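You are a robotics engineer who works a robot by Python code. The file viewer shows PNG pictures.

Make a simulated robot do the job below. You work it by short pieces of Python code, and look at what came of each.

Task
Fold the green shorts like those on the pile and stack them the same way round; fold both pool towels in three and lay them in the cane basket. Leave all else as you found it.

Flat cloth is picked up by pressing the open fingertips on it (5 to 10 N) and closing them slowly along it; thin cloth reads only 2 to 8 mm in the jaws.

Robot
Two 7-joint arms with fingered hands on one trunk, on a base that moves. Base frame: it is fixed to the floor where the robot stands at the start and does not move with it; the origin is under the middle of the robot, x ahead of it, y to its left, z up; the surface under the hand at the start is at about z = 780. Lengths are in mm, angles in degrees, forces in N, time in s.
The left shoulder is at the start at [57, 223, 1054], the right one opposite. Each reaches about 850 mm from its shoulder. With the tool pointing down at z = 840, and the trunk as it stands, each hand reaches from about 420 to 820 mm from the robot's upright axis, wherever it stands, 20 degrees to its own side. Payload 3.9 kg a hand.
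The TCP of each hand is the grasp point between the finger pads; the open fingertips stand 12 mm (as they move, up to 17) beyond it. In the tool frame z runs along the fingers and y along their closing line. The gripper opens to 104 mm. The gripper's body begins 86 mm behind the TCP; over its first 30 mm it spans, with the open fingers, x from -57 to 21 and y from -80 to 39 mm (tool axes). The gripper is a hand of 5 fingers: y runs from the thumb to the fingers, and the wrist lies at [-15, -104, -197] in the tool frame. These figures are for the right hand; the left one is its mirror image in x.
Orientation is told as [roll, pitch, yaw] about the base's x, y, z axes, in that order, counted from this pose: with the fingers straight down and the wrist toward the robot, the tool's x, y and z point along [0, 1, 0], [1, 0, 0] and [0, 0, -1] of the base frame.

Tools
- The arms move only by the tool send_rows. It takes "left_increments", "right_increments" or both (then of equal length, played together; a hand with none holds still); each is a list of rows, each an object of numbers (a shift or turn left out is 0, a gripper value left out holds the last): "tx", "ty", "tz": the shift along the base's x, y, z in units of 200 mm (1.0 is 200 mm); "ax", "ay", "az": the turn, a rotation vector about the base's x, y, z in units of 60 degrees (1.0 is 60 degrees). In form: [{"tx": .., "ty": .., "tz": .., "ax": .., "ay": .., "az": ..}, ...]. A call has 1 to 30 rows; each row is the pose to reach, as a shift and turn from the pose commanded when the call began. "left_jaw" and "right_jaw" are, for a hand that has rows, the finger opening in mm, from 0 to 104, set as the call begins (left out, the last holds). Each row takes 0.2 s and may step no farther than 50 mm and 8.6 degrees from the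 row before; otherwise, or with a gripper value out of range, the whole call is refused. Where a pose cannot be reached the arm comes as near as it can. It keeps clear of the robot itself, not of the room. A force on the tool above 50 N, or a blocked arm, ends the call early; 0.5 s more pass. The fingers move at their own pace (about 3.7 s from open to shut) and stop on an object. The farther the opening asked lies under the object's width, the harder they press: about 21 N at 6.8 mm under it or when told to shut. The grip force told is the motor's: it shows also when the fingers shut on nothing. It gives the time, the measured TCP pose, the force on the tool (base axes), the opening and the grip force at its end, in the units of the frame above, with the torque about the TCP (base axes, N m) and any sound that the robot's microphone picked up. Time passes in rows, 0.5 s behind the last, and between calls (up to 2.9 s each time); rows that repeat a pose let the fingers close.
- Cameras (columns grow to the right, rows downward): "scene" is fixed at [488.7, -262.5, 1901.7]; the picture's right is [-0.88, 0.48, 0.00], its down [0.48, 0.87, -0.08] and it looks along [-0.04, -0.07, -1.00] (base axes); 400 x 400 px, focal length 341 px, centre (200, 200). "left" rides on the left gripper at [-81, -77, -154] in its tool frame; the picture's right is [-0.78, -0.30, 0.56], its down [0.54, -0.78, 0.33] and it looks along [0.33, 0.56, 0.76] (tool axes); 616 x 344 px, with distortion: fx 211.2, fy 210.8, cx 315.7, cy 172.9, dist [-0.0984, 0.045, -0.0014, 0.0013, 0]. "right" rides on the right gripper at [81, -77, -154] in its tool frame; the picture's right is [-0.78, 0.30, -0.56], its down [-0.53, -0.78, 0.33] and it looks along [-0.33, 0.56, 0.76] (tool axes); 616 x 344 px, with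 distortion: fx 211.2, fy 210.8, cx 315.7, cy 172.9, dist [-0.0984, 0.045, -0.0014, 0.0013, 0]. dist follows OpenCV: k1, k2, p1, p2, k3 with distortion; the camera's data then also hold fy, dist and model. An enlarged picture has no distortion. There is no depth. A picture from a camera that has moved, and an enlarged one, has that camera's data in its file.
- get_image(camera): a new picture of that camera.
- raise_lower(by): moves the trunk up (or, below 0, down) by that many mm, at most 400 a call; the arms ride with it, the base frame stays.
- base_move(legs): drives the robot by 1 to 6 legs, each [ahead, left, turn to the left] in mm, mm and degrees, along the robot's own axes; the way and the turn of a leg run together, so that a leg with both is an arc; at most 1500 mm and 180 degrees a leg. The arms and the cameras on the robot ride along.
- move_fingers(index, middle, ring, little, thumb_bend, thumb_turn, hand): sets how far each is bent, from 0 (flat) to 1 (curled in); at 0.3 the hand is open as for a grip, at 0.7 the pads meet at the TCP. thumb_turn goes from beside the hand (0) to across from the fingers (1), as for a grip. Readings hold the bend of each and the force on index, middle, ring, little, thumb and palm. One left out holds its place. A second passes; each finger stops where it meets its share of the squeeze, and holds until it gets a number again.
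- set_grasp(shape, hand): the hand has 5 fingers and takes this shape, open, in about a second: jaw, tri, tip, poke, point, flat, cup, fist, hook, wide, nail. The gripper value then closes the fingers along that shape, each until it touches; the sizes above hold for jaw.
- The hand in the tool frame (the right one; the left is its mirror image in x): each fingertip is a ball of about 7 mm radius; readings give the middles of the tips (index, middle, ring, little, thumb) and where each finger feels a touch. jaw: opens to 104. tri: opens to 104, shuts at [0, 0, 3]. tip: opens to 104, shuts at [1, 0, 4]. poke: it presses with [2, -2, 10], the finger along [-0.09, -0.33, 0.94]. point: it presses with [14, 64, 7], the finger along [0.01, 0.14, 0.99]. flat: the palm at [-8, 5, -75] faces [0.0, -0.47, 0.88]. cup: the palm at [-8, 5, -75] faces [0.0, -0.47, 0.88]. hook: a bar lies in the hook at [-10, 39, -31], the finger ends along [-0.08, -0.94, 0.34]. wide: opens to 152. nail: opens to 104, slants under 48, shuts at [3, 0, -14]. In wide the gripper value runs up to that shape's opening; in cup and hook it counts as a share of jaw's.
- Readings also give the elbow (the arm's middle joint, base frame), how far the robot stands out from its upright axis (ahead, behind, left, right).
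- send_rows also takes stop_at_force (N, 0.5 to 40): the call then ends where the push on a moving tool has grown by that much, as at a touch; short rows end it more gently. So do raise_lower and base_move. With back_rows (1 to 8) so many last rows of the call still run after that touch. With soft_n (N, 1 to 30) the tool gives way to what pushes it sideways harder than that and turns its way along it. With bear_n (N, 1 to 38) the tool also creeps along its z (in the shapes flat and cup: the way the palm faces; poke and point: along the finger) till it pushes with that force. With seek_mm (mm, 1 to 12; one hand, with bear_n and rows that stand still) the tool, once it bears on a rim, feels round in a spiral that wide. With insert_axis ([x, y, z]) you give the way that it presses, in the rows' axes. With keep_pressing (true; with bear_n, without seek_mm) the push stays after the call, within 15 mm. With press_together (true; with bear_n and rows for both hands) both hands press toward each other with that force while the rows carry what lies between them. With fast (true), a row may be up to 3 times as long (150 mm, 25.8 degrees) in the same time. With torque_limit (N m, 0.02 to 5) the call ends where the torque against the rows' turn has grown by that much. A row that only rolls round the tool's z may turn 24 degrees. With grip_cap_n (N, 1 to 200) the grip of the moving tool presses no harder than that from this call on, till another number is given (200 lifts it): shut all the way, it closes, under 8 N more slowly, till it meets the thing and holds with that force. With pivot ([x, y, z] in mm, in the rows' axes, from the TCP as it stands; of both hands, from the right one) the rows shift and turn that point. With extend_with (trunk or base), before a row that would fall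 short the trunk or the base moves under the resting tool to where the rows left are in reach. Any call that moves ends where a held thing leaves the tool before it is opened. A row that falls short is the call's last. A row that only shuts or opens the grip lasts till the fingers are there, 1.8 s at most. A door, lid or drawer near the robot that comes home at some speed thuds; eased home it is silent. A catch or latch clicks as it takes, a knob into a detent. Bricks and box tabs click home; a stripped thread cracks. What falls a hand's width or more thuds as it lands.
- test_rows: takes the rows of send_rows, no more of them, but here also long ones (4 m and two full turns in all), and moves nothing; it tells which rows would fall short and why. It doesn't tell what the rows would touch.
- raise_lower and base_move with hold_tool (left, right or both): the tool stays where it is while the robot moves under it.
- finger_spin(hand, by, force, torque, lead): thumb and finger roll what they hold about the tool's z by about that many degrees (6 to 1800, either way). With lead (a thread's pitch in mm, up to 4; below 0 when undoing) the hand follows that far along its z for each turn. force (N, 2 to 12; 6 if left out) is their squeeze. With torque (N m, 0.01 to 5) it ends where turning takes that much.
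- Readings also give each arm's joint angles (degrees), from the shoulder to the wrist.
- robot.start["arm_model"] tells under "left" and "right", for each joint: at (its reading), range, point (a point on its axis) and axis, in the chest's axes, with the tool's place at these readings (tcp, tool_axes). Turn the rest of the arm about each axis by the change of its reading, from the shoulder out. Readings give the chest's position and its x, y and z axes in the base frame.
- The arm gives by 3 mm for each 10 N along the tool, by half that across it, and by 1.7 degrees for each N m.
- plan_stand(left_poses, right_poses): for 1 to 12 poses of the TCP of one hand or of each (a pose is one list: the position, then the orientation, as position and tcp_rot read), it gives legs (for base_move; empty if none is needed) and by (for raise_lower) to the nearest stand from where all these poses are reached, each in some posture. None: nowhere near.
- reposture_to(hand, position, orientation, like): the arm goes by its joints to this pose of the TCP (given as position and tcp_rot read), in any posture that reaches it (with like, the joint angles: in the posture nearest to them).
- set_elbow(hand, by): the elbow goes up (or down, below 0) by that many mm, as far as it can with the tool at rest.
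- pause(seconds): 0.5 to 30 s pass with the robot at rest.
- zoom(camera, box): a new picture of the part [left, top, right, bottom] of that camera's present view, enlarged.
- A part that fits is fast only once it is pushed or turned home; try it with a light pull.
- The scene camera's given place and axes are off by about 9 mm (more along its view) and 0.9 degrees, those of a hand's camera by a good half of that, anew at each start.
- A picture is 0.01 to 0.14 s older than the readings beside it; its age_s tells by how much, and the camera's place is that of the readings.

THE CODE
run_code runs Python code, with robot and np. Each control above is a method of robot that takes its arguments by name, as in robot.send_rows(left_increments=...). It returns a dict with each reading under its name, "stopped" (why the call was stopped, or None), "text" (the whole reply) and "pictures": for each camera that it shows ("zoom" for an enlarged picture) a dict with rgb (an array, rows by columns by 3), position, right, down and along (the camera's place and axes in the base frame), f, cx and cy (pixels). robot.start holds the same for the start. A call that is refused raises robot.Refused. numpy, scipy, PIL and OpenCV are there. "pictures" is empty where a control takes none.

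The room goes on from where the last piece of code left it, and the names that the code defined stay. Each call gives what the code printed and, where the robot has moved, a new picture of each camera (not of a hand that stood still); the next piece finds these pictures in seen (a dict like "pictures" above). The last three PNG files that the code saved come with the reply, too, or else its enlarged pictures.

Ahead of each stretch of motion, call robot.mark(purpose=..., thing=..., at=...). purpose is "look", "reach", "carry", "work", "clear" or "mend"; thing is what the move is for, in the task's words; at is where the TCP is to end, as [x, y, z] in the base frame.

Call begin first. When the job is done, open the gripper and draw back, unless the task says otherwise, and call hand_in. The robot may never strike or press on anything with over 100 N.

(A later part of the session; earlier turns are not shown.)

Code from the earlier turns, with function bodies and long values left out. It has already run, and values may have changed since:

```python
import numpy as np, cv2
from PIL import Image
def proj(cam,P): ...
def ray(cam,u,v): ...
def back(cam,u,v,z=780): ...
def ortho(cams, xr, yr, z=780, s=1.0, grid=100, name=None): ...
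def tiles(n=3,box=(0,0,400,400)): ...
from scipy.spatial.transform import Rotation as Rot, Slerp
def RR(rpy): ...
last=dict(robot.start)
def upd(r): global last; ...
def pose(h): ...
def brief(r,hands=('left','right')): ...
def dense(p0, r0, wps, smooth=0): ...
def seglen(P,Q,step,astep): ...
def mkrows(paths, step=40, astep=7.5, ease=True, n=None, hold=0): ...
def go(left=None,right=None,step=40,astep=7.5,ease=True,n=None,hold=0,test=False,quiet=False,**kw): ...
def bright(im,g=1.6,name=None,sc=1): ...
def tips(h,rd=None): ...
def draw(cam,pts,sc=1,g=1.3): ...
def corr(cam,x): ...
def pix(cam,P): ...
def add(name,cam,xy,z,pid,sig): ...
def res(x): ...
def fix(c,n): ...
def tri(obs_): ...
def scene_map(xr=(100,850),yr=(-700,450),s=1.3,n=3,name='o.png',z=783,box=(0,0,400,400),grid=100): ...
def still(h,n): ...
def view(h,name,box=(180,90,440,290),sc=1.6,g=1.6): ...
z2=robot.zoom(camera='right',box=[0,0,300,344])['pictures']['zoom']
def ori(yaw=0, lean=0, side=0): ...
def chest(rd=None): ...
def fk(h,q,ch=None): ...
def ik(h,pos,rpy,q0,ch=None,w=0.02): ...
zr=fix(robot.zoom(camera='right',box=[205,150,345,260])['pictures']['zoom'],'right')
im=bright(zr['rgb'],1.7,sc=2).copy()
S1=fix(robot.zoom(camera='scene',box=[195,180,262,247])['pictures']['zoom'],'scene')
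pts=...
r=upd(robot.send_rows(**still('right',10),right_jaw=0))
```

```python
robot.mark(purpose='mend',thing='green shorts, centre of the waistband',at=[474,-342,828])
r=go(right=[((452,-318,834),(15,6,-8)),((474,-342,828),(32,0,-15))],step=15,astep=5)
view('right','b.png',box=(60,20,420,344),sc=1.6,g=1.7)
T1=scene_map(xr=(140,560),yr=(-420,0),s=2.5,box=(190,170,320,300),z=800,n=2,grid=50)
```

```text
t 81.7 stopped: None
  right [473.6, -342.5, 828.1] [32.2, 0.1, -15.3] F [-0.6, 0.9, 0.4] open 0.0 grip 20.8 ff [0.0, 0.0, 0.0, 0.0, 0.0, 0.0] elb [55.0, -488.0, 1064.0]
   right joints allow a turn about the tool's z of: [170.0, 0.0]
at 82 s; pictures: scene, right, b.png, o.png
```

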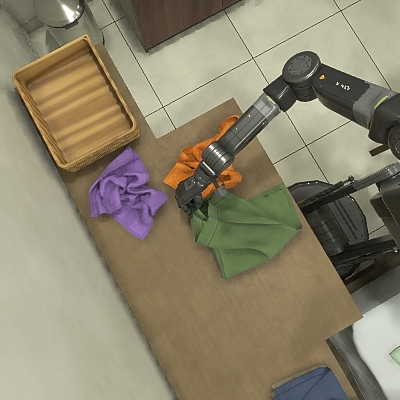

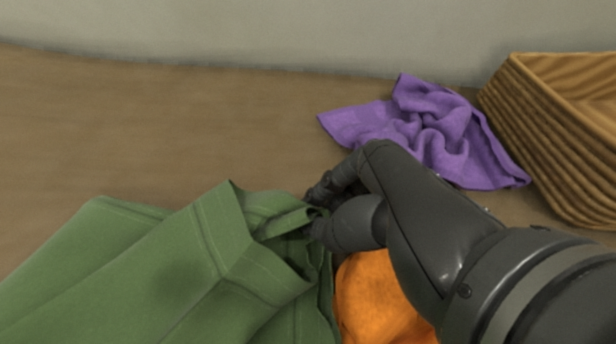

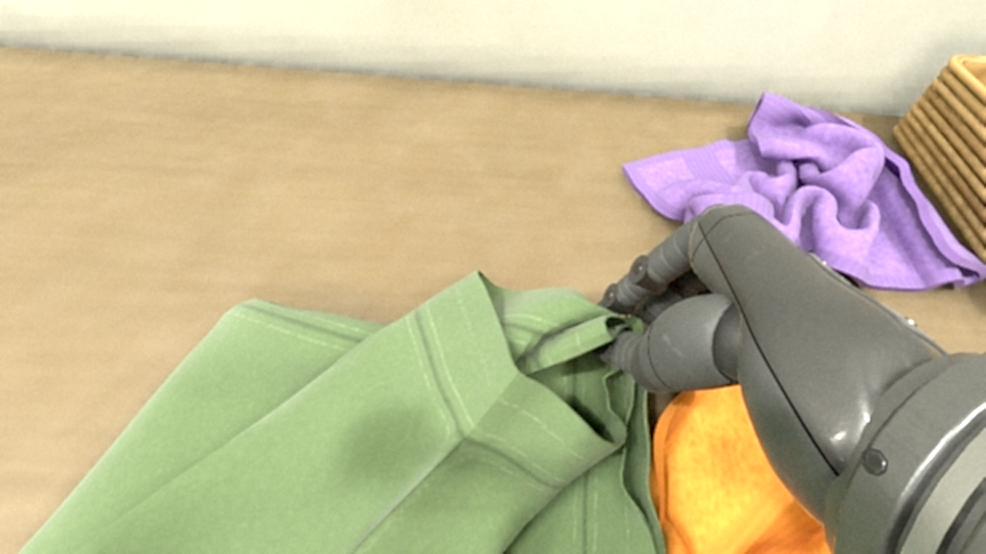

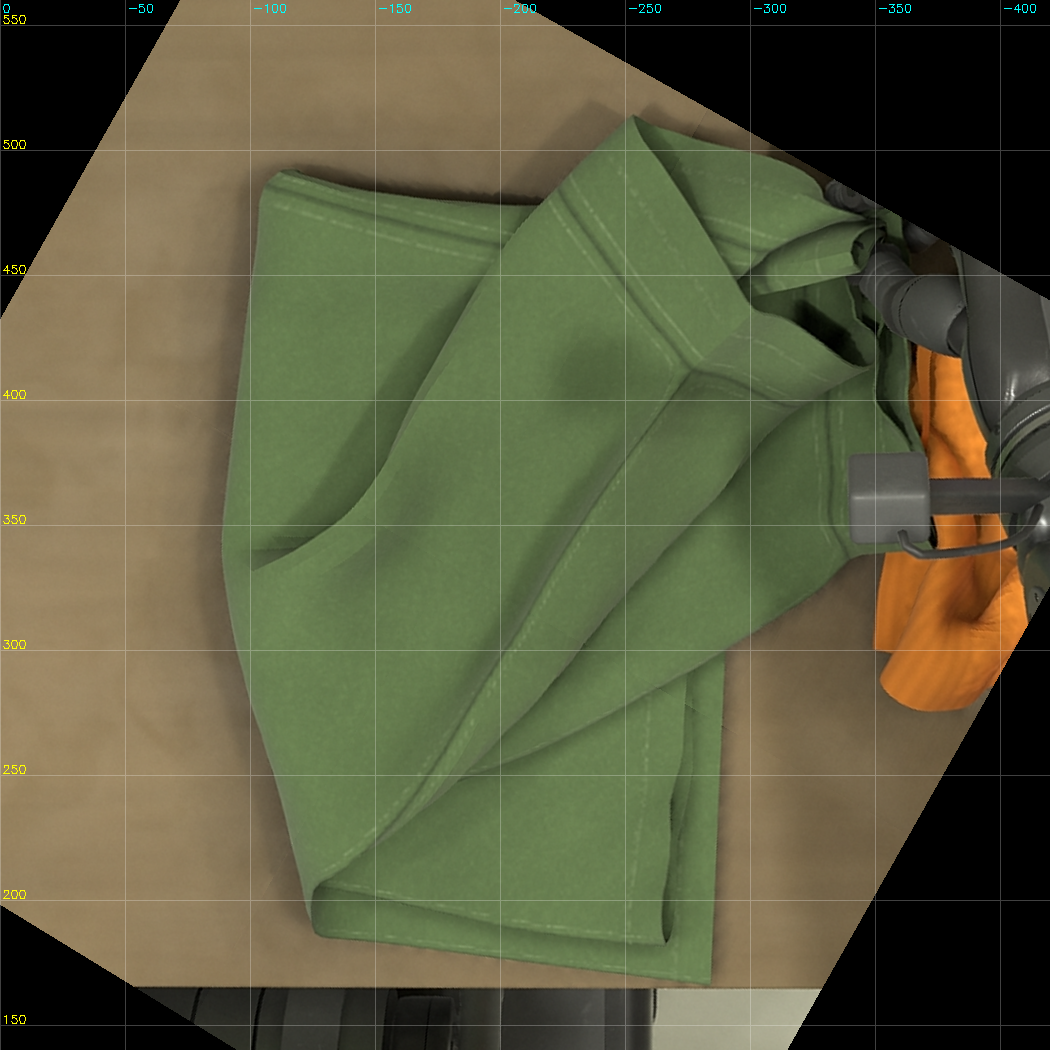

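```python
robot.mark(purpose='clear',thing='green shorts',at=[455,-375,900])
r=go(right=[((474,-343,822),(28,0,-12)),((474,-347,824),(26,0,-10)),((470,-362,858),(22,0,0))],n=7,ease=False,right_jaw=44,quiet=True)
r=go(right=[((440,-385,905),ori(45,15,10))],step=30)
T1=scene_map(xr=(140,560),yr=(-420,0),s=2.5,box=(180,170,320,310),z=800,n=2,grid=50)
zr=fix(robot.zoom(camera='right',box=[130,90,380,290])['pictures']['zoom'],'right');bright(zr['rgb'],1.7,'b.png',2);
```

```text
t 85.7 stopped: None
  right [440.7, -385.0, 904.7] [10.1, -15.3, 45.0] F [-0.1, 0.0, 0.6] open 43.4 grip 0.0 ff [0.1, 0.1, 0.0, 0.1, 0.0, 0.1] elb [69.0, -507.0, 1101.0]
   right joints allow a turn about the tool's z of: [30.0, -120.0]
at 86 s; pictures: scene, right, o.png, b.png
```

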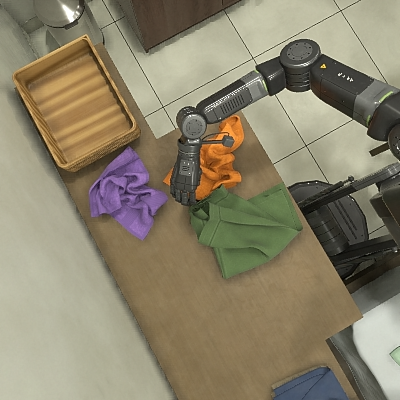

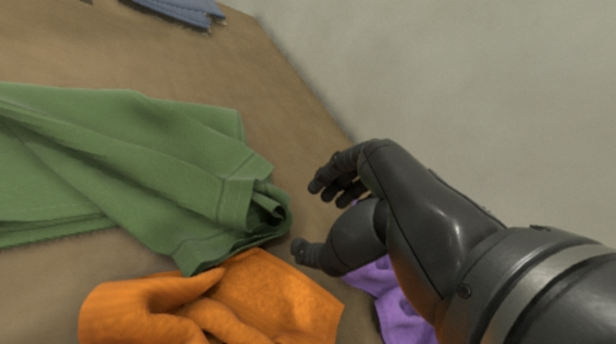

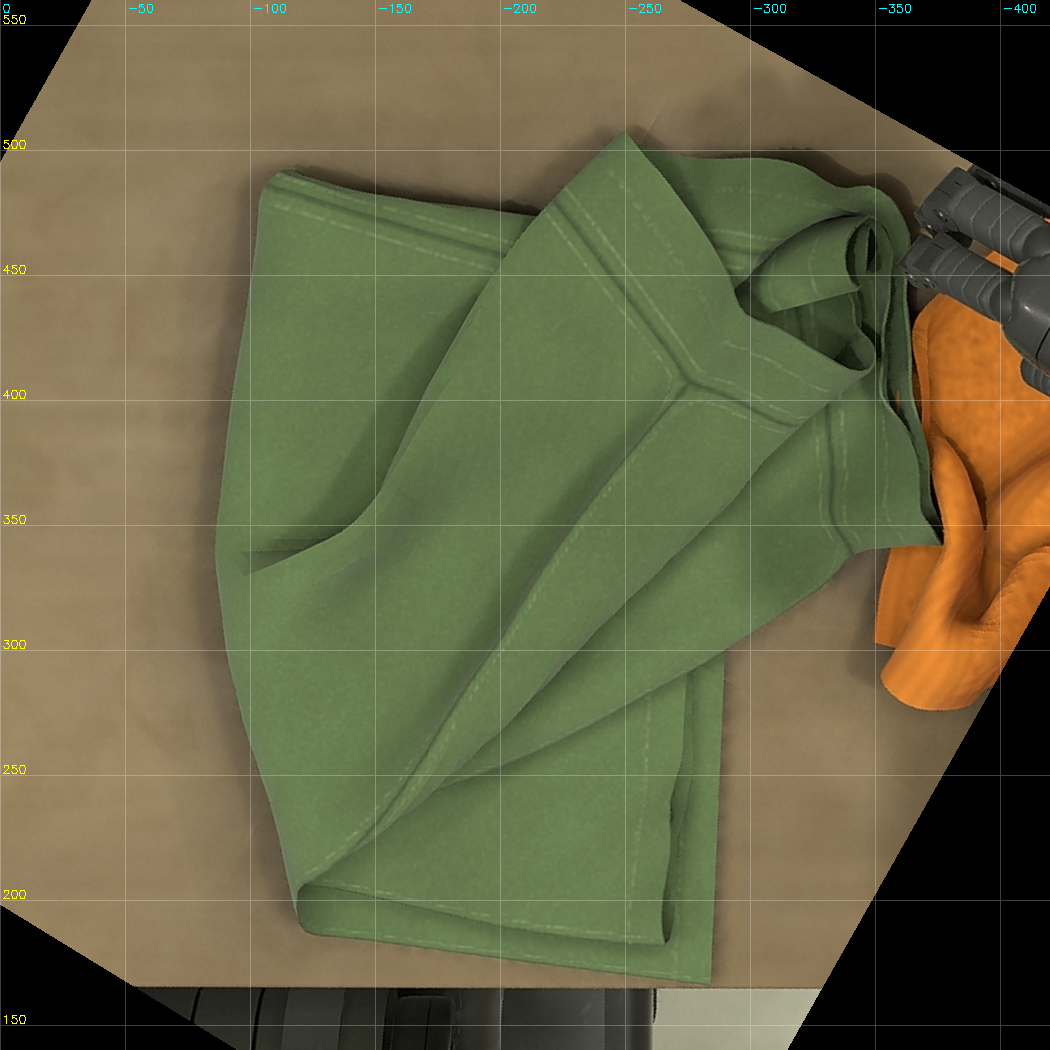

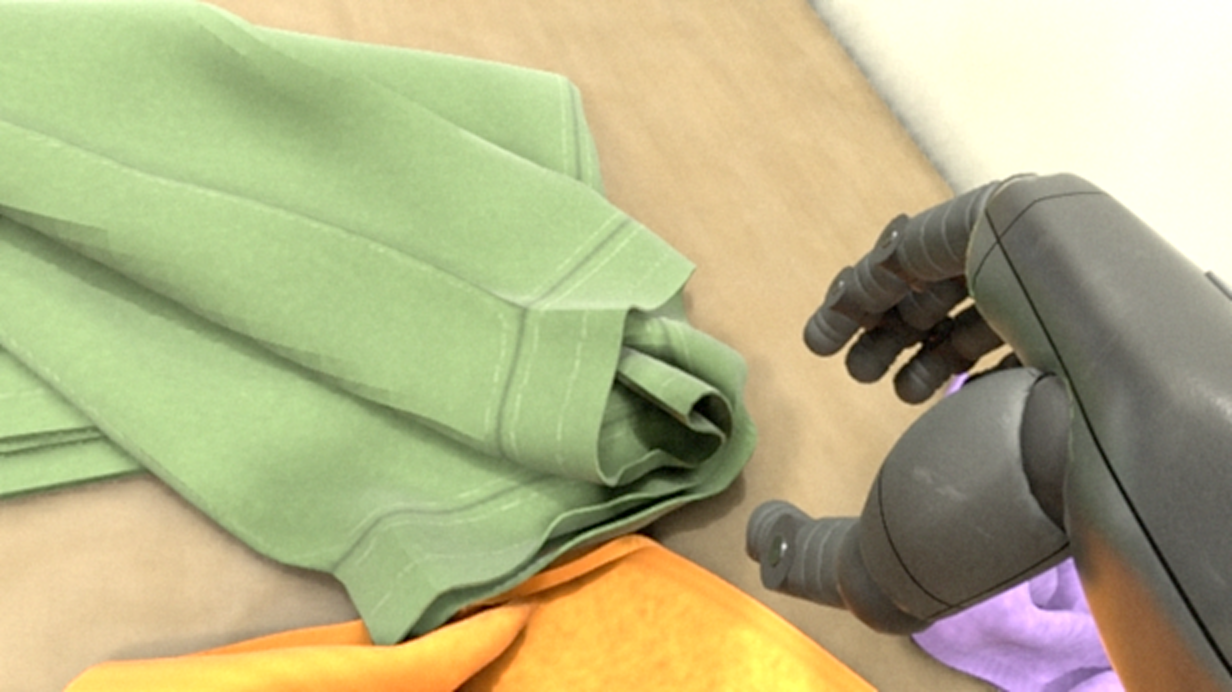

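```python
S1=fix(robot.zoom(camera='scene',box=[195,185,262,252])['pictures']['zoom'],'scene')
for n,uv,p in [('junction',(525,305),(406,-275)),('edge',(632,308),(436,-297)),('front fold top',(608,485),(412,-348)),('front fold low',(500,455),(389,-318)),('pleat',(694,266),(507,-250)),('loop',(695,420),(447,-342)),('loop root',(620,365),(440,-303)),('B corner',(392,643),(343,-376)),('xfold corner',(566,78),(490,-112))]:
    print(n,tri([(zr,np.array(uv)/2),(S1,pix(S1,[*p,800]))]))
```

```text
junction [ 408.9 -275.6  823.7]
edge [ 438.8 -296.6  842.8]
front fold top [ 415.2 -349.3  816. ]
front fold low [ 390.9 -319.9  796.1]
pleat [ 506.8 -249.8  799.7]
loop [ 449.3 -341.6  830.8]
loop root [ 441.1 -303.2  811.9]
B corner [ 346.2 -374.9  817.5]
xfold corner [ 488.3 -111.3  802.7]
at 86 s; pictures: 216_zoom.png
```

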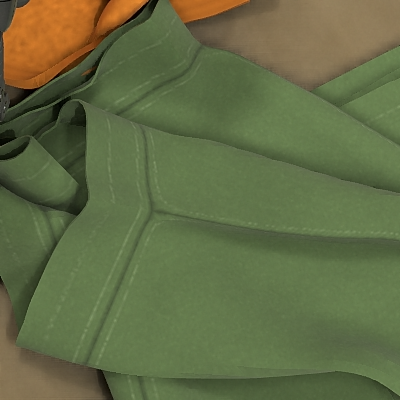

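```python
robot.mark(purpose='mend',thing='green shorts, outer waist corner',at=[417,-282,816])
r=go(right=[((422,-305,880),ori(54,3)),((417,-282,850),ori(55,0)),((417,-282,816),ori(55,0))],step=28,right_jaw=48,quiet=True)
a=view('right',None,box=(200,130,420,300),sc=1.3,g=1.7)
r=upd(robot.send_rows(**still('right',8),right_jaw=0));brief(r,['right']);print(r['right_fingertips'])
b=view('right',None,box=(200,130,420,300),sc=1.3,g=1.7)
Image.fromarray(np.vstack([a,b])).save('a.png')
```

```text
t 91.3 stopped: None
  right [417.2, -281.2, 815.8] [0.1, 0.1, 54.5] F [-0.1, 0.3, 0.3] open 0.0 grip 20.7 ff [0.0, 0.1, 0.0, 0.1, 0.0, 0.0] elb [91.0, -481.0, 1068.0]
   right joints allow a turn about the tool's z of: [170.0, -150.0]
[[5.3, 3.0, 4.1], [-13.0, 2.6, 4.5], [-27.1, 0.2, 0.8], [-42.1, 1.2, -12.1], [-1.6, -12.0, 4.1]]
at 91 s; pictures: scene, right, a.png
```

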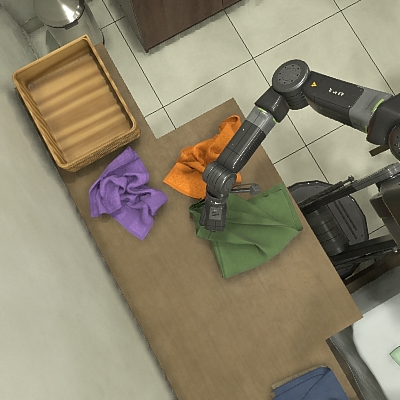

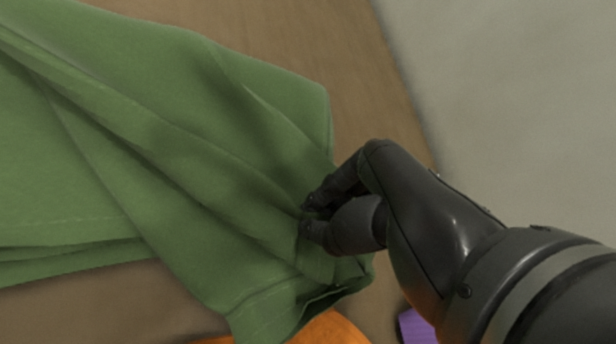

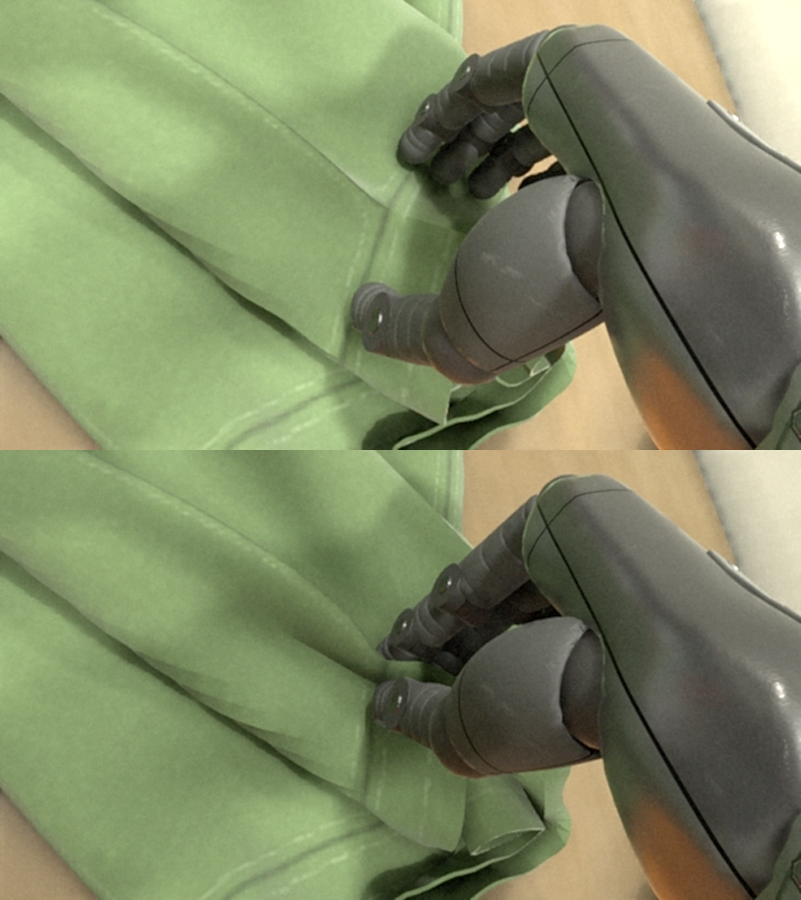

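```python
robot.mark(purpose='mend',thing='green shorts, outer waist corner',at=[312,-330,842])
r=go(right=[((400,-278,860),ori(48,8)),((355,-295,880),ori(28,22)),((322,-322,862),ori(10,35)),((312,-330,842),ori(5,38))],step=22,astep=6)
T1=scene_map(xr=(140,560),yr=(-420,0),s=2.5,box=(180,170,320,310),z=800,n=2,grid=50)
view('right','b.png',box=(60,60,420,344),sc=1.6,g=1.7);
```

```text
t 94.7 stopped: None
  right [312.0, -330.5, 842.5] [-0.5, -38.0, 5.6] F [0.7, 0.9, 0.3] open 0.0 grip 21.5 ff [0.0, 0.0, 0.0, 0.1, 0.1, 0.1] elb [-174.0, -380.9, 1033.0]
   right joints allow a turn about the tool's z of: [30.0, -80.0]
at 95 s; pictures: scene, right, o.png, b.png
```

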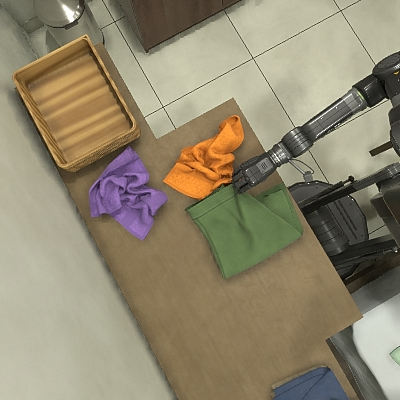

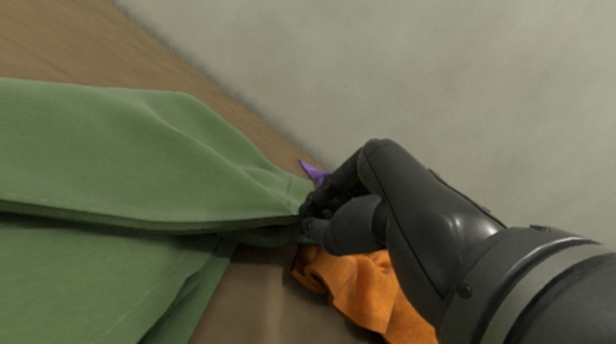

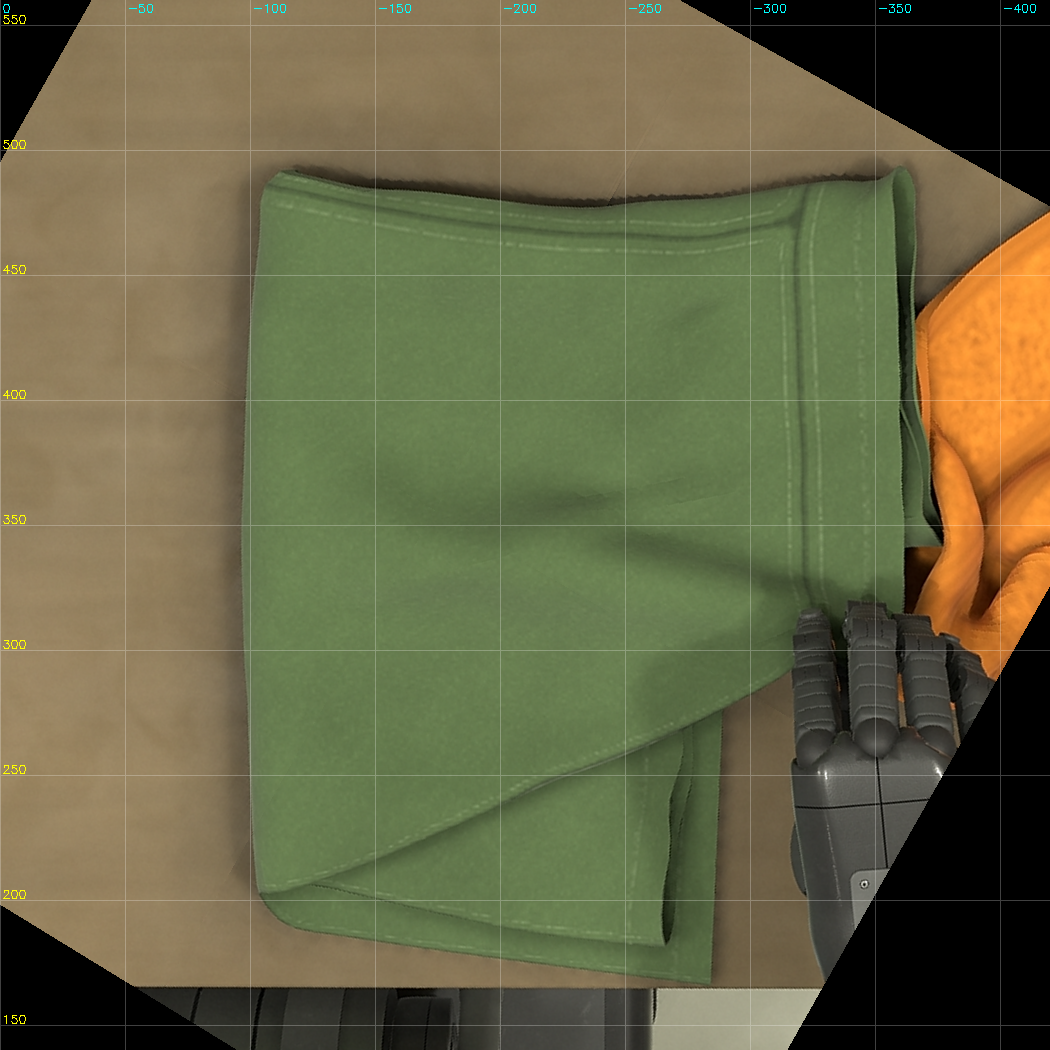

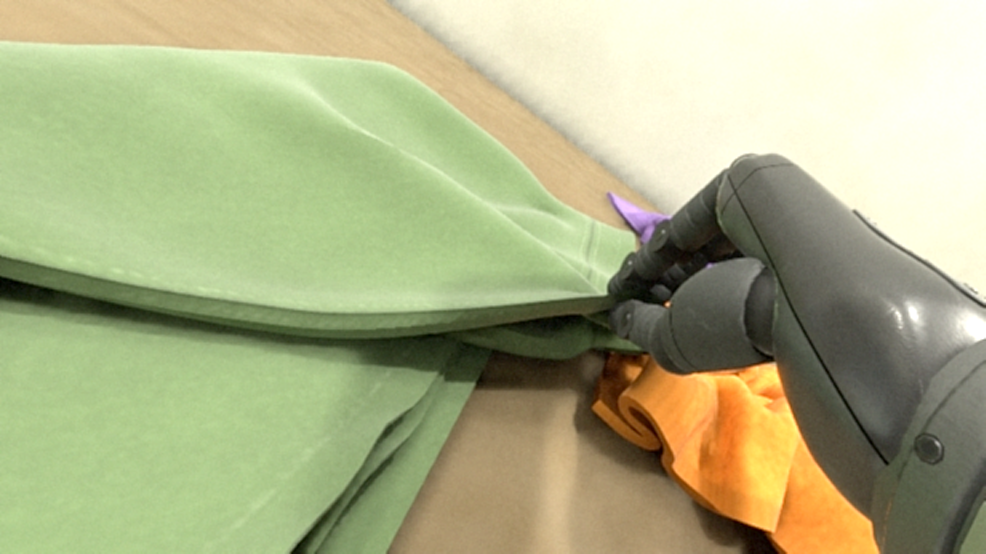

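```python
robot.mark(purpose='clear',thing='green shorts',at=[268,-322,870])
r=go(right=[((311,-329,826),ori(5,38))],step=12,quiet=True)
r=go(right=[((309,-329,826),ori(5,38)),((285,-328,832),ori(5,36)),((268,-322,870),ori(0,28))],n=8,ease=False,right_jaw=50)
print(r['right_joint angles'],r['left_joint angles'])
T1=scene_map(xr=(140,560),yr=(-420,0),s=2.5,box=(180,170,320,310),z=800,n=2,grid=50)
def chain(h,wps,q=None,ch=None):
    q=np.array(q if q is not None else last[h+'_joint angles'],float)
    for p,o in wps:
        q,e,ea,el=ik(h,p,o,q,ch);print(h[0],p,q.round(),round(e,1),round(ea,1),el.round())
    return q
Rw=[((265,-250,900),ori(-30,10)),((255,-160,880),ori(-70,5)),((250,-120,800),ori(-90,5)),((260,-120,1060),ori(-90,25)),((400,100,1070),ori(-45,35)),((570,333,1060),ori(0,40)),((450,333,930),ori(0,40)),((362,333,835),ori(0,30))]
chain('right',Rw)
Lw=[((420,100,930),ori(-70,5)),((455,-120,800),ori(-90,5)),((465,-120,1060),ori(-90,25)),((545,245,1070),ori(-45,35)),((570,538,1060),ori(0,40)),((450,538,930),ori(0,40)),((362,538,835),ori(0,30))]
chain('left',Lw);
```

```text
t 97.5 stopped: None
  right [268.0, -321.9, 869.4] [-0.1, -28.0, 0.3] F [0.3, 0.3, 0.4] open 48.2 grip 0.0 ff [0.1, 0.0, 0.0, 0.0, 0.0, 0.1] elb [-214.0, -324.0, 1037.9]
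   right joints allow a turn about the tool's z of: [20.0, -40.0]
[-49.5, 16.9, 17.6, 132.0, 27.9, -20.4, -4.0] [49.8, 97.6, -75.2, 121.6, 85.0, -29.4, -6.5]
r (265, -250, 900) [-30.  -7.  -6. 144. -32. -72.  27.] 7.8 1.4 [-140. -178.  964.]
r (255, -160, 880) [ -18.  -16.  -28.  127.  -68. -104.   67.] 0.0 0.0 [ -72. -120.  952.]
r (250, -120, 800) [ -13.  -19.  -27.  105.  -65. -111.   98.] 0.0 0.0 [ -46. -107.  951.]
r (260, -120, 1060) [  -5.  -23.  -48.  123. -111. -115.   56.] 25.6 15.1 [ -4. -80. 958.]
r (400, 100, 1070) [  29.  -23.  -65.   91.  -68. -115.   65.] 21.0 11.7 [ 159.  -77. 1002.]
r (570, 333, 1060) [ 72. -23. -90.  55.  -6. -63.  94.] 43.4 15.5 [ 286.  -75. 1166.]
r (450, 333, 930) [ 46. -23. -90.  62. -31. -71.  95.] 38.0 14.7 [ 217.  -75. 1050.]
r (362, 333, 835) [ 31. -23. -90.  61. -37. -71.  96.] 38.6 14.9 [ 156.  -75. 1002.]
l (420, 100, 930) [ 62.  49. -79. 106.  83. -45. -19.] 0.0 0.0 [ 211.  459. 1149.]
l (455, -120, 800) [ 55.   3. -79.  54.  90. -47. -55.] 0.0 0.0 [ 276.  220. 1068.]
l (465, -120, 1060) [ 66.  15. -63.  81. 100. -53. -42.] 0.0 0.0 [ 302.  294. 1129.]
l (545, 245, 1070) [ 43.  61. -42.  96. 108. -32. -40.] 0.0 0.0 [ 134.  505. 1140.]
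l (570, 538, 1060) [ 17.  69. -14.  83.  74. -15.  -5.] 0.0 0.0 [  61.  528. 1141.]
l (450, 538, 930) [-12.  85. -30.  91.  92.  28.  -7.] 0.0 0.0 [  16.  551. 1214.]
l (362, 538, 835) [-18.  85. -39.  90.  91.  34.  -6.] 0.0 0.0 [   8.  550. 1208.]
at 98 s; pictures: scene, right, o.png
```

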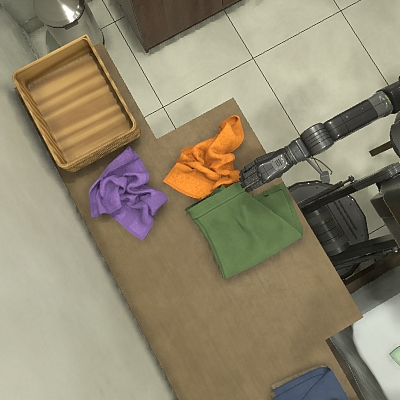

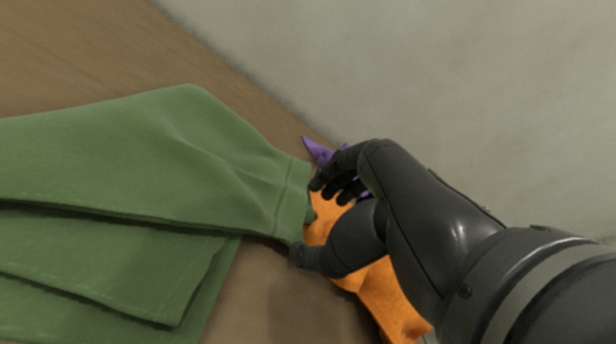

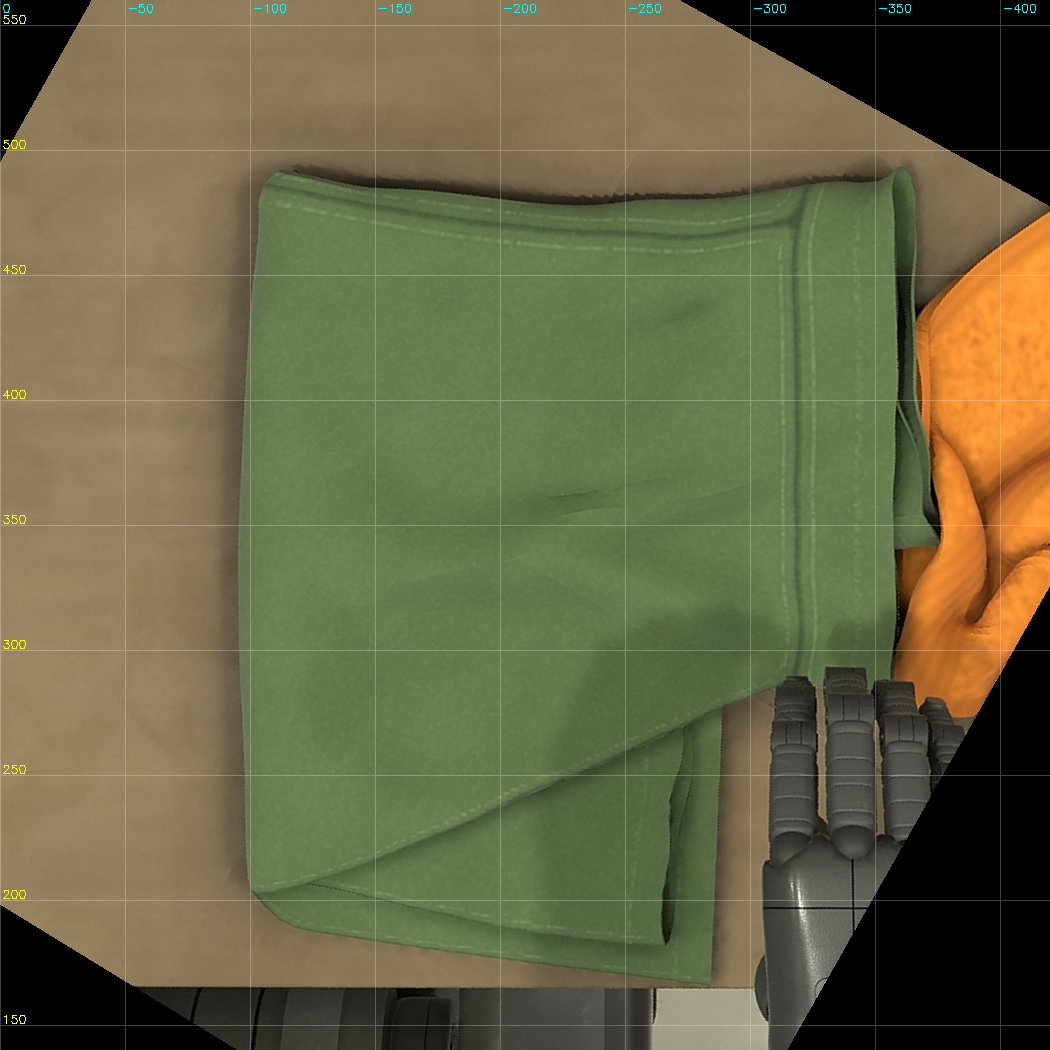

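```python
z2f=fix(z2,'right')
zb=fix(robot.zoom(camera='scene',box=[290,170,400,400])['pictures']['zoom'],'scene')
for zz_ in (250,300,350,400):
    print(zz_,'bed corner by right cam',back(z2f,358/2,392/2,zz_),'edge by scene',back(zb,775/2.5,490/2.5,zz_),back(zb,990/2.5,350/2.5,zz_))
bright(zb['rgb'],1.6,'a.png',2.5)
ortho(zb,(-300,300),(-350,450),z=280,s=1.3,name='b.png',grid=50)
for ry in (0,30,60,90):
  for side in (0,20):
    Lp=[[570,538,1060,*ori(0,40)],[450,538,930,*ori(0,40)],[362,538,835,*ori(0,30)]]
    Rp=[[570,333,1060,*ori(ry,25,side)],[450,333,930,*ori(ry,25,side)],[362,333,835,*ori(ry,20,side)]]
    print(ry,side,robot.plan_stand(left_poses=[list(map(float,p)) for p in Lp],right_poses=[list(map(float,p)) for p in Rp])['text'].replace('\n',' '))
```

```text
250 bed corner by right cam [365.5 390.7 250. ] edge by scene [-12.5 275.7 250. ] [-299.4  263.4  250. ]
300 bed corner by right cam [339.8 340.  300. ] edge by scene [  2.4 259.4 300. ] [-275.8  247.5  300. ]
350 bed corner by right cam [314.2 289.2 350. ] edge by scene [ 17.4 243.1 350. ] [-252.2  231.6  350. ]
400 bed corner by right cam [288.6 238.5 400. ] edge by scene [ 32.3 226.8 400. ] [-228.6  215.6  400. ]
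0 0 legs: [[-75.0, 75.0, 0.0], [0.0, 0.0, 30.0]] by: -200.0
0 20 legs: [[75.0, 75.0, 0.0], [0.0, 0.0, 30.0]] by: 0.0
30 0 legs: [[75.0, 0.0, 0.0], [0.0, 0.0, 15.0]] by: -100.0
30 20 legs: [[75.0, 0.0, 0.0], [0.0, 0.0, 15.0]] by: 0.0
60 0 legs: [[150.0, 0.0, 0.0], [0.0, 0.0, 15.0]] by: 0.0
60 20 legs: [[150.0, 0.0, 0.0], [0.0, 0.0, 15.0]] by: 0.0
90 0 legs: [[225.0, 0.0, 0.0]] by: 0.0
90 20 legs: [[150.0, 75.0, 0.0], [0.0, 0.0, 30.0]] by: 0.0
at 98 s; pictures: scene, a.png, b.png
```

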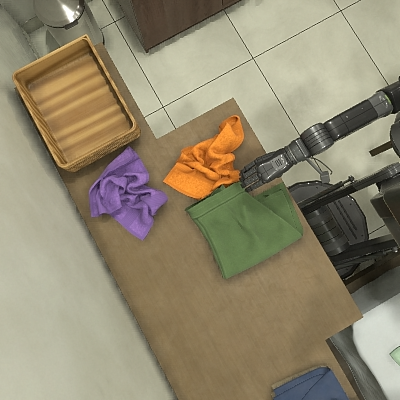

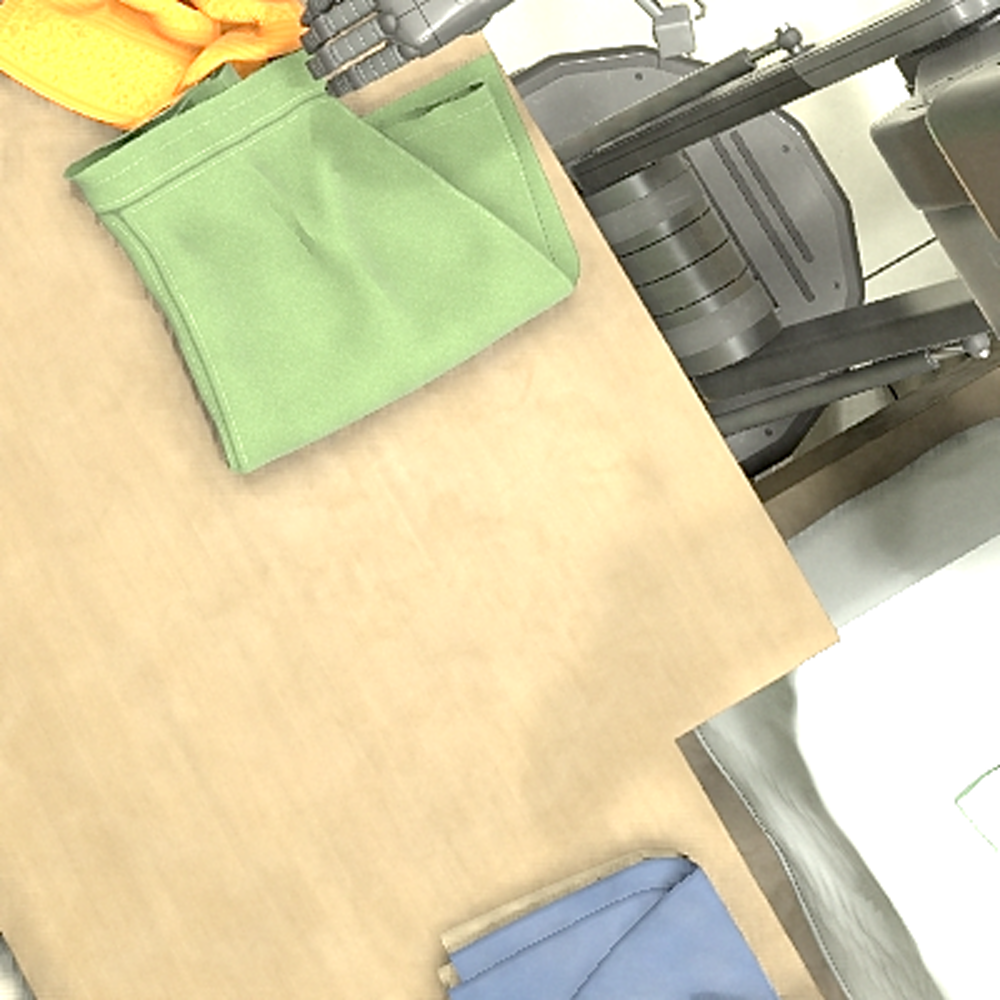

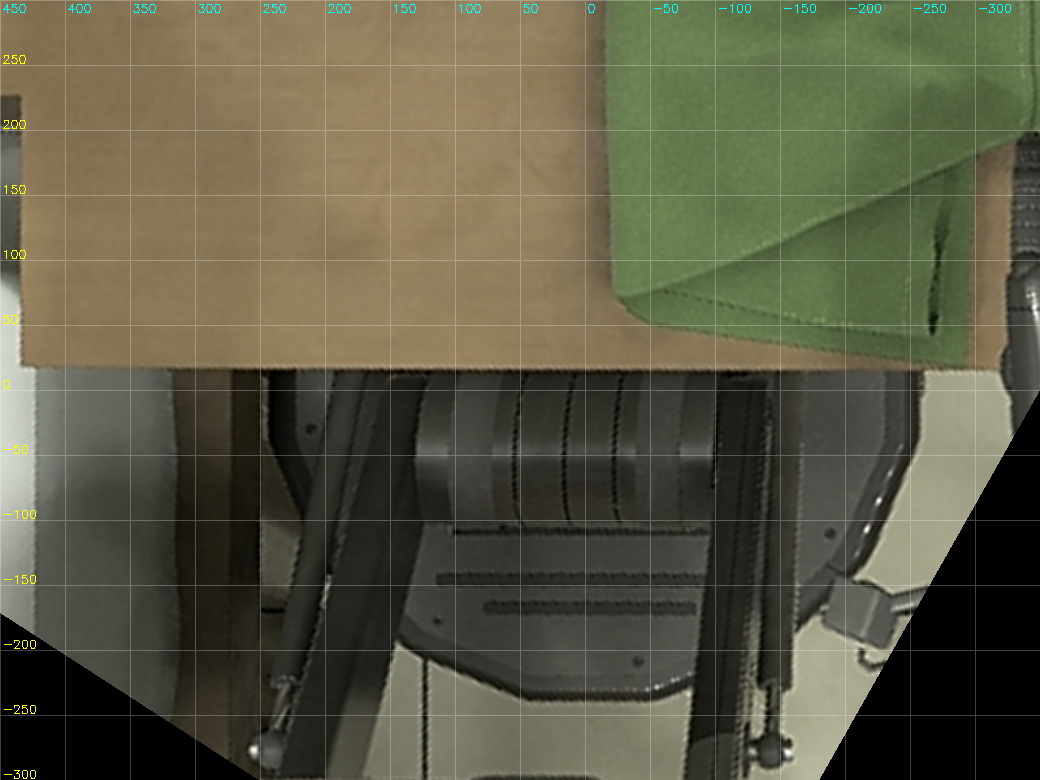

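```python
def chest_at(x,y,hd,ch=None,base=None):
    cp,cR=ch or chest();b=base if base is not None else last['robot x, y, heading']
    Rz=Rot.from_euler('z',hd-b[2],degrees=True).as_matrix()
    return Rz@(cp-np.array([b[0],b[1],0]))+np.array([x,y,0]),Rz@cR
print(last['robot x, y, heading'],chest()[0])
qR=chain('right',[((260,-250,900),ori(40,10)),((250,-140,880),ori(85,0)),((250,-120,800),ori(90,-5)),((260,-150,950),ori(90,-15)),((270,-150,1070),ori(90,-25))])
qL=chain('left',[((420,100,930),ori(-70,5)),((455,-120,800),ori(-90,5)),((475,-150,1070),ori(-90,25))])
for st in [(100,-12,30),(150,-12,30),(120,-12,40)]:
    ch=chest_at(*st);print(st)
    chain('right',[((480,100,1070),ori(150,-25)),((570,333,1060),ori(180,-35)),((450,333,930),ori(180,-35)),((362,333,835),ori(180,-25))],qR,ch)
    chain('left',[((580,280,1070),ori(-30,25)),((570,538,1060),ori(0,35)),((450,538,930),ori(0,35)),((362,538,835),ori(0,25))],qL,ch)
```

```text
[1.7, -1.6, -0.1] [ -31.7    1.4 1253.8]
r (260, -250, 900) [-40.  50.  13. 137.  59. -46. -18.] 0.0 0.0 [-111. -475. 1082.]
r (250, -140, 880) [  2.  43. -24. 129.  65. -77. -41.] 0.0 0.0 [  32. -438. 1010.]
r (250, -120, 800) [  4.  38. -36. 118.  56. -74. -47.] 0.0 0.0 [  43. -413.  990.]
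r (260, -150, 950) [ 32.  47. -43. 134.  70. -91. -23.] 0.0 0.0 [ 142. -452. 1064.]
r (270, -150, 1070) [ 71.  45. -60. 133.  92. -99.  -5.] 0.0 0.0 [ 240. -441. 1186.]
l (420, 100, 930) [ 62.  49. -79. 106.  83. -45. -19.] 0.0 0.0 [ 211.  459. 1149.]
l (455, -120, 800) [ 55.   3. -79.  54.  90. -47. -55.] 0.0 0.0 [ 276.  220. 1068.]
l (475, -150, 1070) [ 68.  10. -64.  75. 100. -53. -42.] 0.0 0.0 [ 311.  264. 1140.]
(100, -12, 30)
r (480, 100, 1070) [ 84.  31. -76. 104.  97. -94. -46.] 0.0 0.0 [ 541. -186. 1230.]
r (570, 333, 1060) [  93.  -23.  -89.   12.   92.  -92. -115.] 3.2 1.4 [ 394.   74. 1268.]
r (450, 333, 930) [ 79. -16. -94.  46.  85. -82. -87.] 0.0 0.0 [ 421.   48. 1195.]
r (362, 333, 835) [ 66. -21. -93.  42.  83. -76. -87.] 0.0 0.0 [ 382.   54. 1131.]
l (580, 280, 1070) [ 65.  30. -60.  86.  83. -44. -18.] 0.0 0.0 [ 146.  451. 1138.]
l (570, 538, 1060) [ 58.  42. -50.  71.  85. -28. -24.] 0.0 0.0 [  80.  477. 1130.]
l (450, 538, 930) [ 26.  49. -31.  82. 101. -22. -50.] 0.0 0.0 [ -33.  451. 1061.]
l (362, 538, 835) [ 12.  52. -26.  82. 103. -24. -57.] 0.0 0.0 [ -83.  435. 1052.]
(150, -12, 30)
r (480, 100, 1070) [ 84.  29. -76. 112.  96. -93. -37.] 0.0 0.0 [ 590. -174. 1228.]
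r (570, 333, 1060) [ 92. -17. -88.  34.  92. -93. -99.] 0.1 0.0 [ 473.   53. 1268.]
r (450, 333, 930) [ 79. -17. -94.  54.  84. -82. -78.] 0.0 0.0 [ 466.   51. 1192.]
r (362, 333, 835) [ 64. -22. -94.  48.  80. -76. -79.] 0.0 0.0 [ 422.   56. 1124.]
l (580, 280, 1070) [ 60.  38. -57.  99.  80. -45. -13.] 0.0 0.0 [ 153.  468. 1129.]
l (570, 538, 1060) [ 52.  50. -47.  82.  84. -28. -20.] 0.0 0.0 [  77.  487. 1128.]
l (450, 538, 930) [ 14.  52. -20.  89. 103. -24. -53.] 0.0 0.0 [ -29.  441. 1059.]
l (362, 538, 835) [ -1.  52. -13.  87. 105. -27. -62.] 0.0 0.0 [ -74.  417. 1050.]
(120, -12, 40)
r (480, 100, 1070) [ 82.  42. -73. 116.  97. -93. -36.] 0.0 0.0 [ 592. -172. 1225.]
r (570, 333, 1060) [ 92.   0. -88.  47.  92. -93. -93.] 0.0 0.0 [ 504.   48. 1266.]
r (450, 333, 930) [ 80.  -2. -94.  63.  85. -81. -74.] 0.0 0.0 [ 489.   56. 1196.]
r (362, 333, 835) [ 67.  -8. -94.  58.  83. -74. -74.] 0.0 0.0 [ 449.   63. 1129.]
l (580, 280, 1070) [ 67.  20. -63.  80.  88. -45. -25.] 0.0 0.0 [ 140.  426. 1141.]
l (570, 538, 1060) [ 63.  29. -52.  62.  91. -31. -35.] 0.0 0.0 [  89.  446. 1129.]
l (450, 538, 930) [ 36.  39. -38.  75. 101. -28. -55.] 0.0 0.0 [ -21.  422. 1050.]
l (362, 538, 835) [ 25.  44. -36.  75. 102. -30. -61.] 0.0 0.0 [ -73.  407. 1039.]
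at 98 s; pictures: none, as the robot has not moved
```

```python
robot.mark(purpose='reach',thing='green shorts, cross fold',at=[455,-125,800])
Lw=[((400,200,940),ori(-55,5)),((450,-60,900),ori(-85,8)),((455,-126,850),ori(-90,8)),((455,-126,812),ori(-90,8))]
Rw=[((262,-260,900),ori(35,10)),((248,-150,880),ori(80,-5)),((246,-120,850),ori(90,-8)),((246,-120,812),ori(90,-8))]
r=go(left=Lw,right=Rw,test=True)
if 'short' not in r['text']:
    r=go(left=Lw,right=Rw,left_jaw=54,right_jaw=54)
    a=view('left',None,box=(180,60,480,320),sc=1.3);b=view('right',None,box=(140,60,440,320),sc=1.3)
    Image.fromarray(np.vstack([a,b])).save('a.png')
```

```text
every row is in reach
left fingertips at the last pose, as now bent (base frame): [[449.0, -165.0, 814.0], [466.0, -164.0, 814.0], [483.0, -163.0, 818.0], [498.0, -165.0, 830.0], [455.0, -89.0, 804.0]]
right fingertips at the last pose, as now bent (base frame): [[240.0, -89.0, 804.0], [257.0, -89.0, 804.0], [273.0, -88.0, 806.0], [289.0, -85.0, 819.0], [246.0, -153.0, 814.0]]
t 101.9 stopped: None
  left [454.7, -126.5, 812.6] [0.1, -8.0, -90.0] F [0.2, -0.3, 1.2] open 53.8 grip 0.1 ff [0.1, 0.0, 0.0, 0.0, 0.1, 0.0] elb [281.0, 232.0, 1067.0]
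  right [246.3, -120.3, 812.3] [0.1, 8.2, 90.0] F [0.1, 0.2, 0.1] open 52.9 grip 0.1 ff [0.1, 0.0, 0.0, 0.0, 0.0, 0.0] elb [75.0, -433.0, 1010.0]
   left joints allow a turn about the tool's z of: [30.0, -20.0] | right joints allow a turn about the tool's z of: [90.0, -220.0]
at 102 s; pictures: scene, right, left, a.png
```

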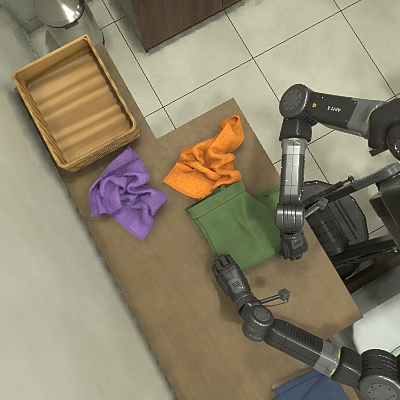

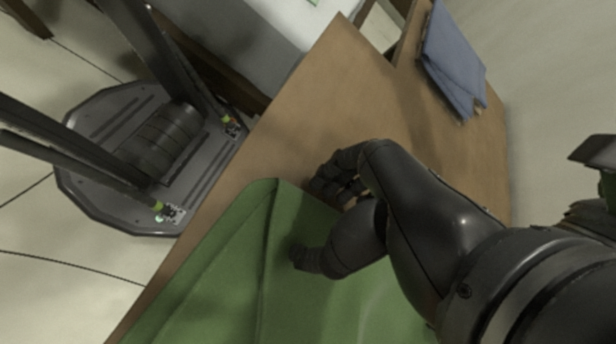

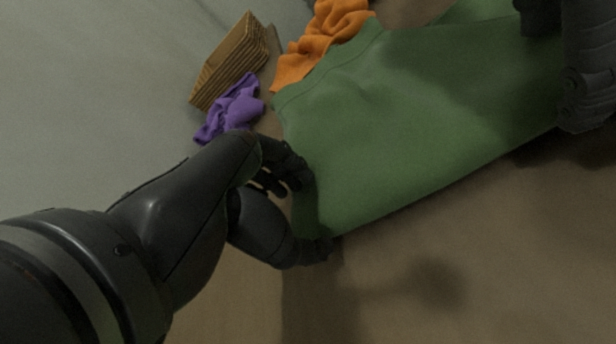

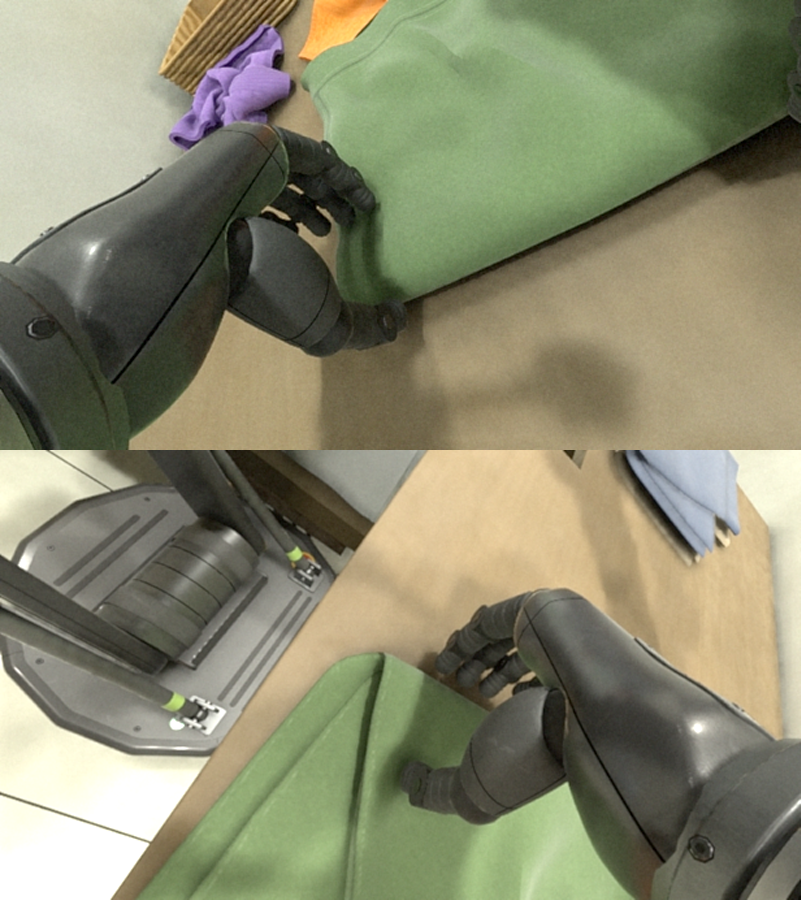

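```python
r=go(left=[((455,-126,803),ori(-90,8))],right=[((254,-119,803),ori(90,-8))],step=12,quiet=True)
r=upd(robot.send_rows(**still('left',5),**still('right',5),bear_n=7));brief(r);print(tips('left'),tips('right'))
a=view('left',None,box=(220,110,420,300),sc=1.3);b=view('right',None,box=(200,110,400,300),sc=1.3)
Image.fromarray(np.vstack([a,b])).save('a.png')
```

```text
t 104.5 stopped: None
  left [455.0, -127.2, 797.1] [0.1, -8.1, -90.0] F [0.2, 0.4, 2.7] open 53.8 grip 0.1 ff [0.0, 0.1, 0.0, 0.0, 0.6, 0.0] elb [276.0, 223.0, 1060.0]
  right [254.0, -119.1, 796.0] [-0.2, 7.2, 90.0] F [-1.0, -0.2, 7.1] open 52.9 grip 0.1 ff [3.7, 2.4, 0.0, 0.0, 0.1, 0.0] elb [75.0, -430.0, 1007.0]
   left joints allow a turn about the tool's z of: [30.0, -20.0] | right joints allow a turn about the tool's z of: [90.0, -210.0]
[[ 448.9 -161.3  798.2]
 [ 466.1 -160.6  797.6]
 [ 483.4 -161.9  801.6]
 [ 498.2 -161.9  813.9]
 [ 453.6  -92.8  789.7]] [[ 248.8  -87.2  787.1]
 [ 265.2  -85.5  787.5]
 [ 281.2  -85.1  791.2]
 [ 297.6  -81.8  803.7]
 [ 254.5 -154.   798. ]]
at 104 s; pictures: scene, right, left, a.png
```

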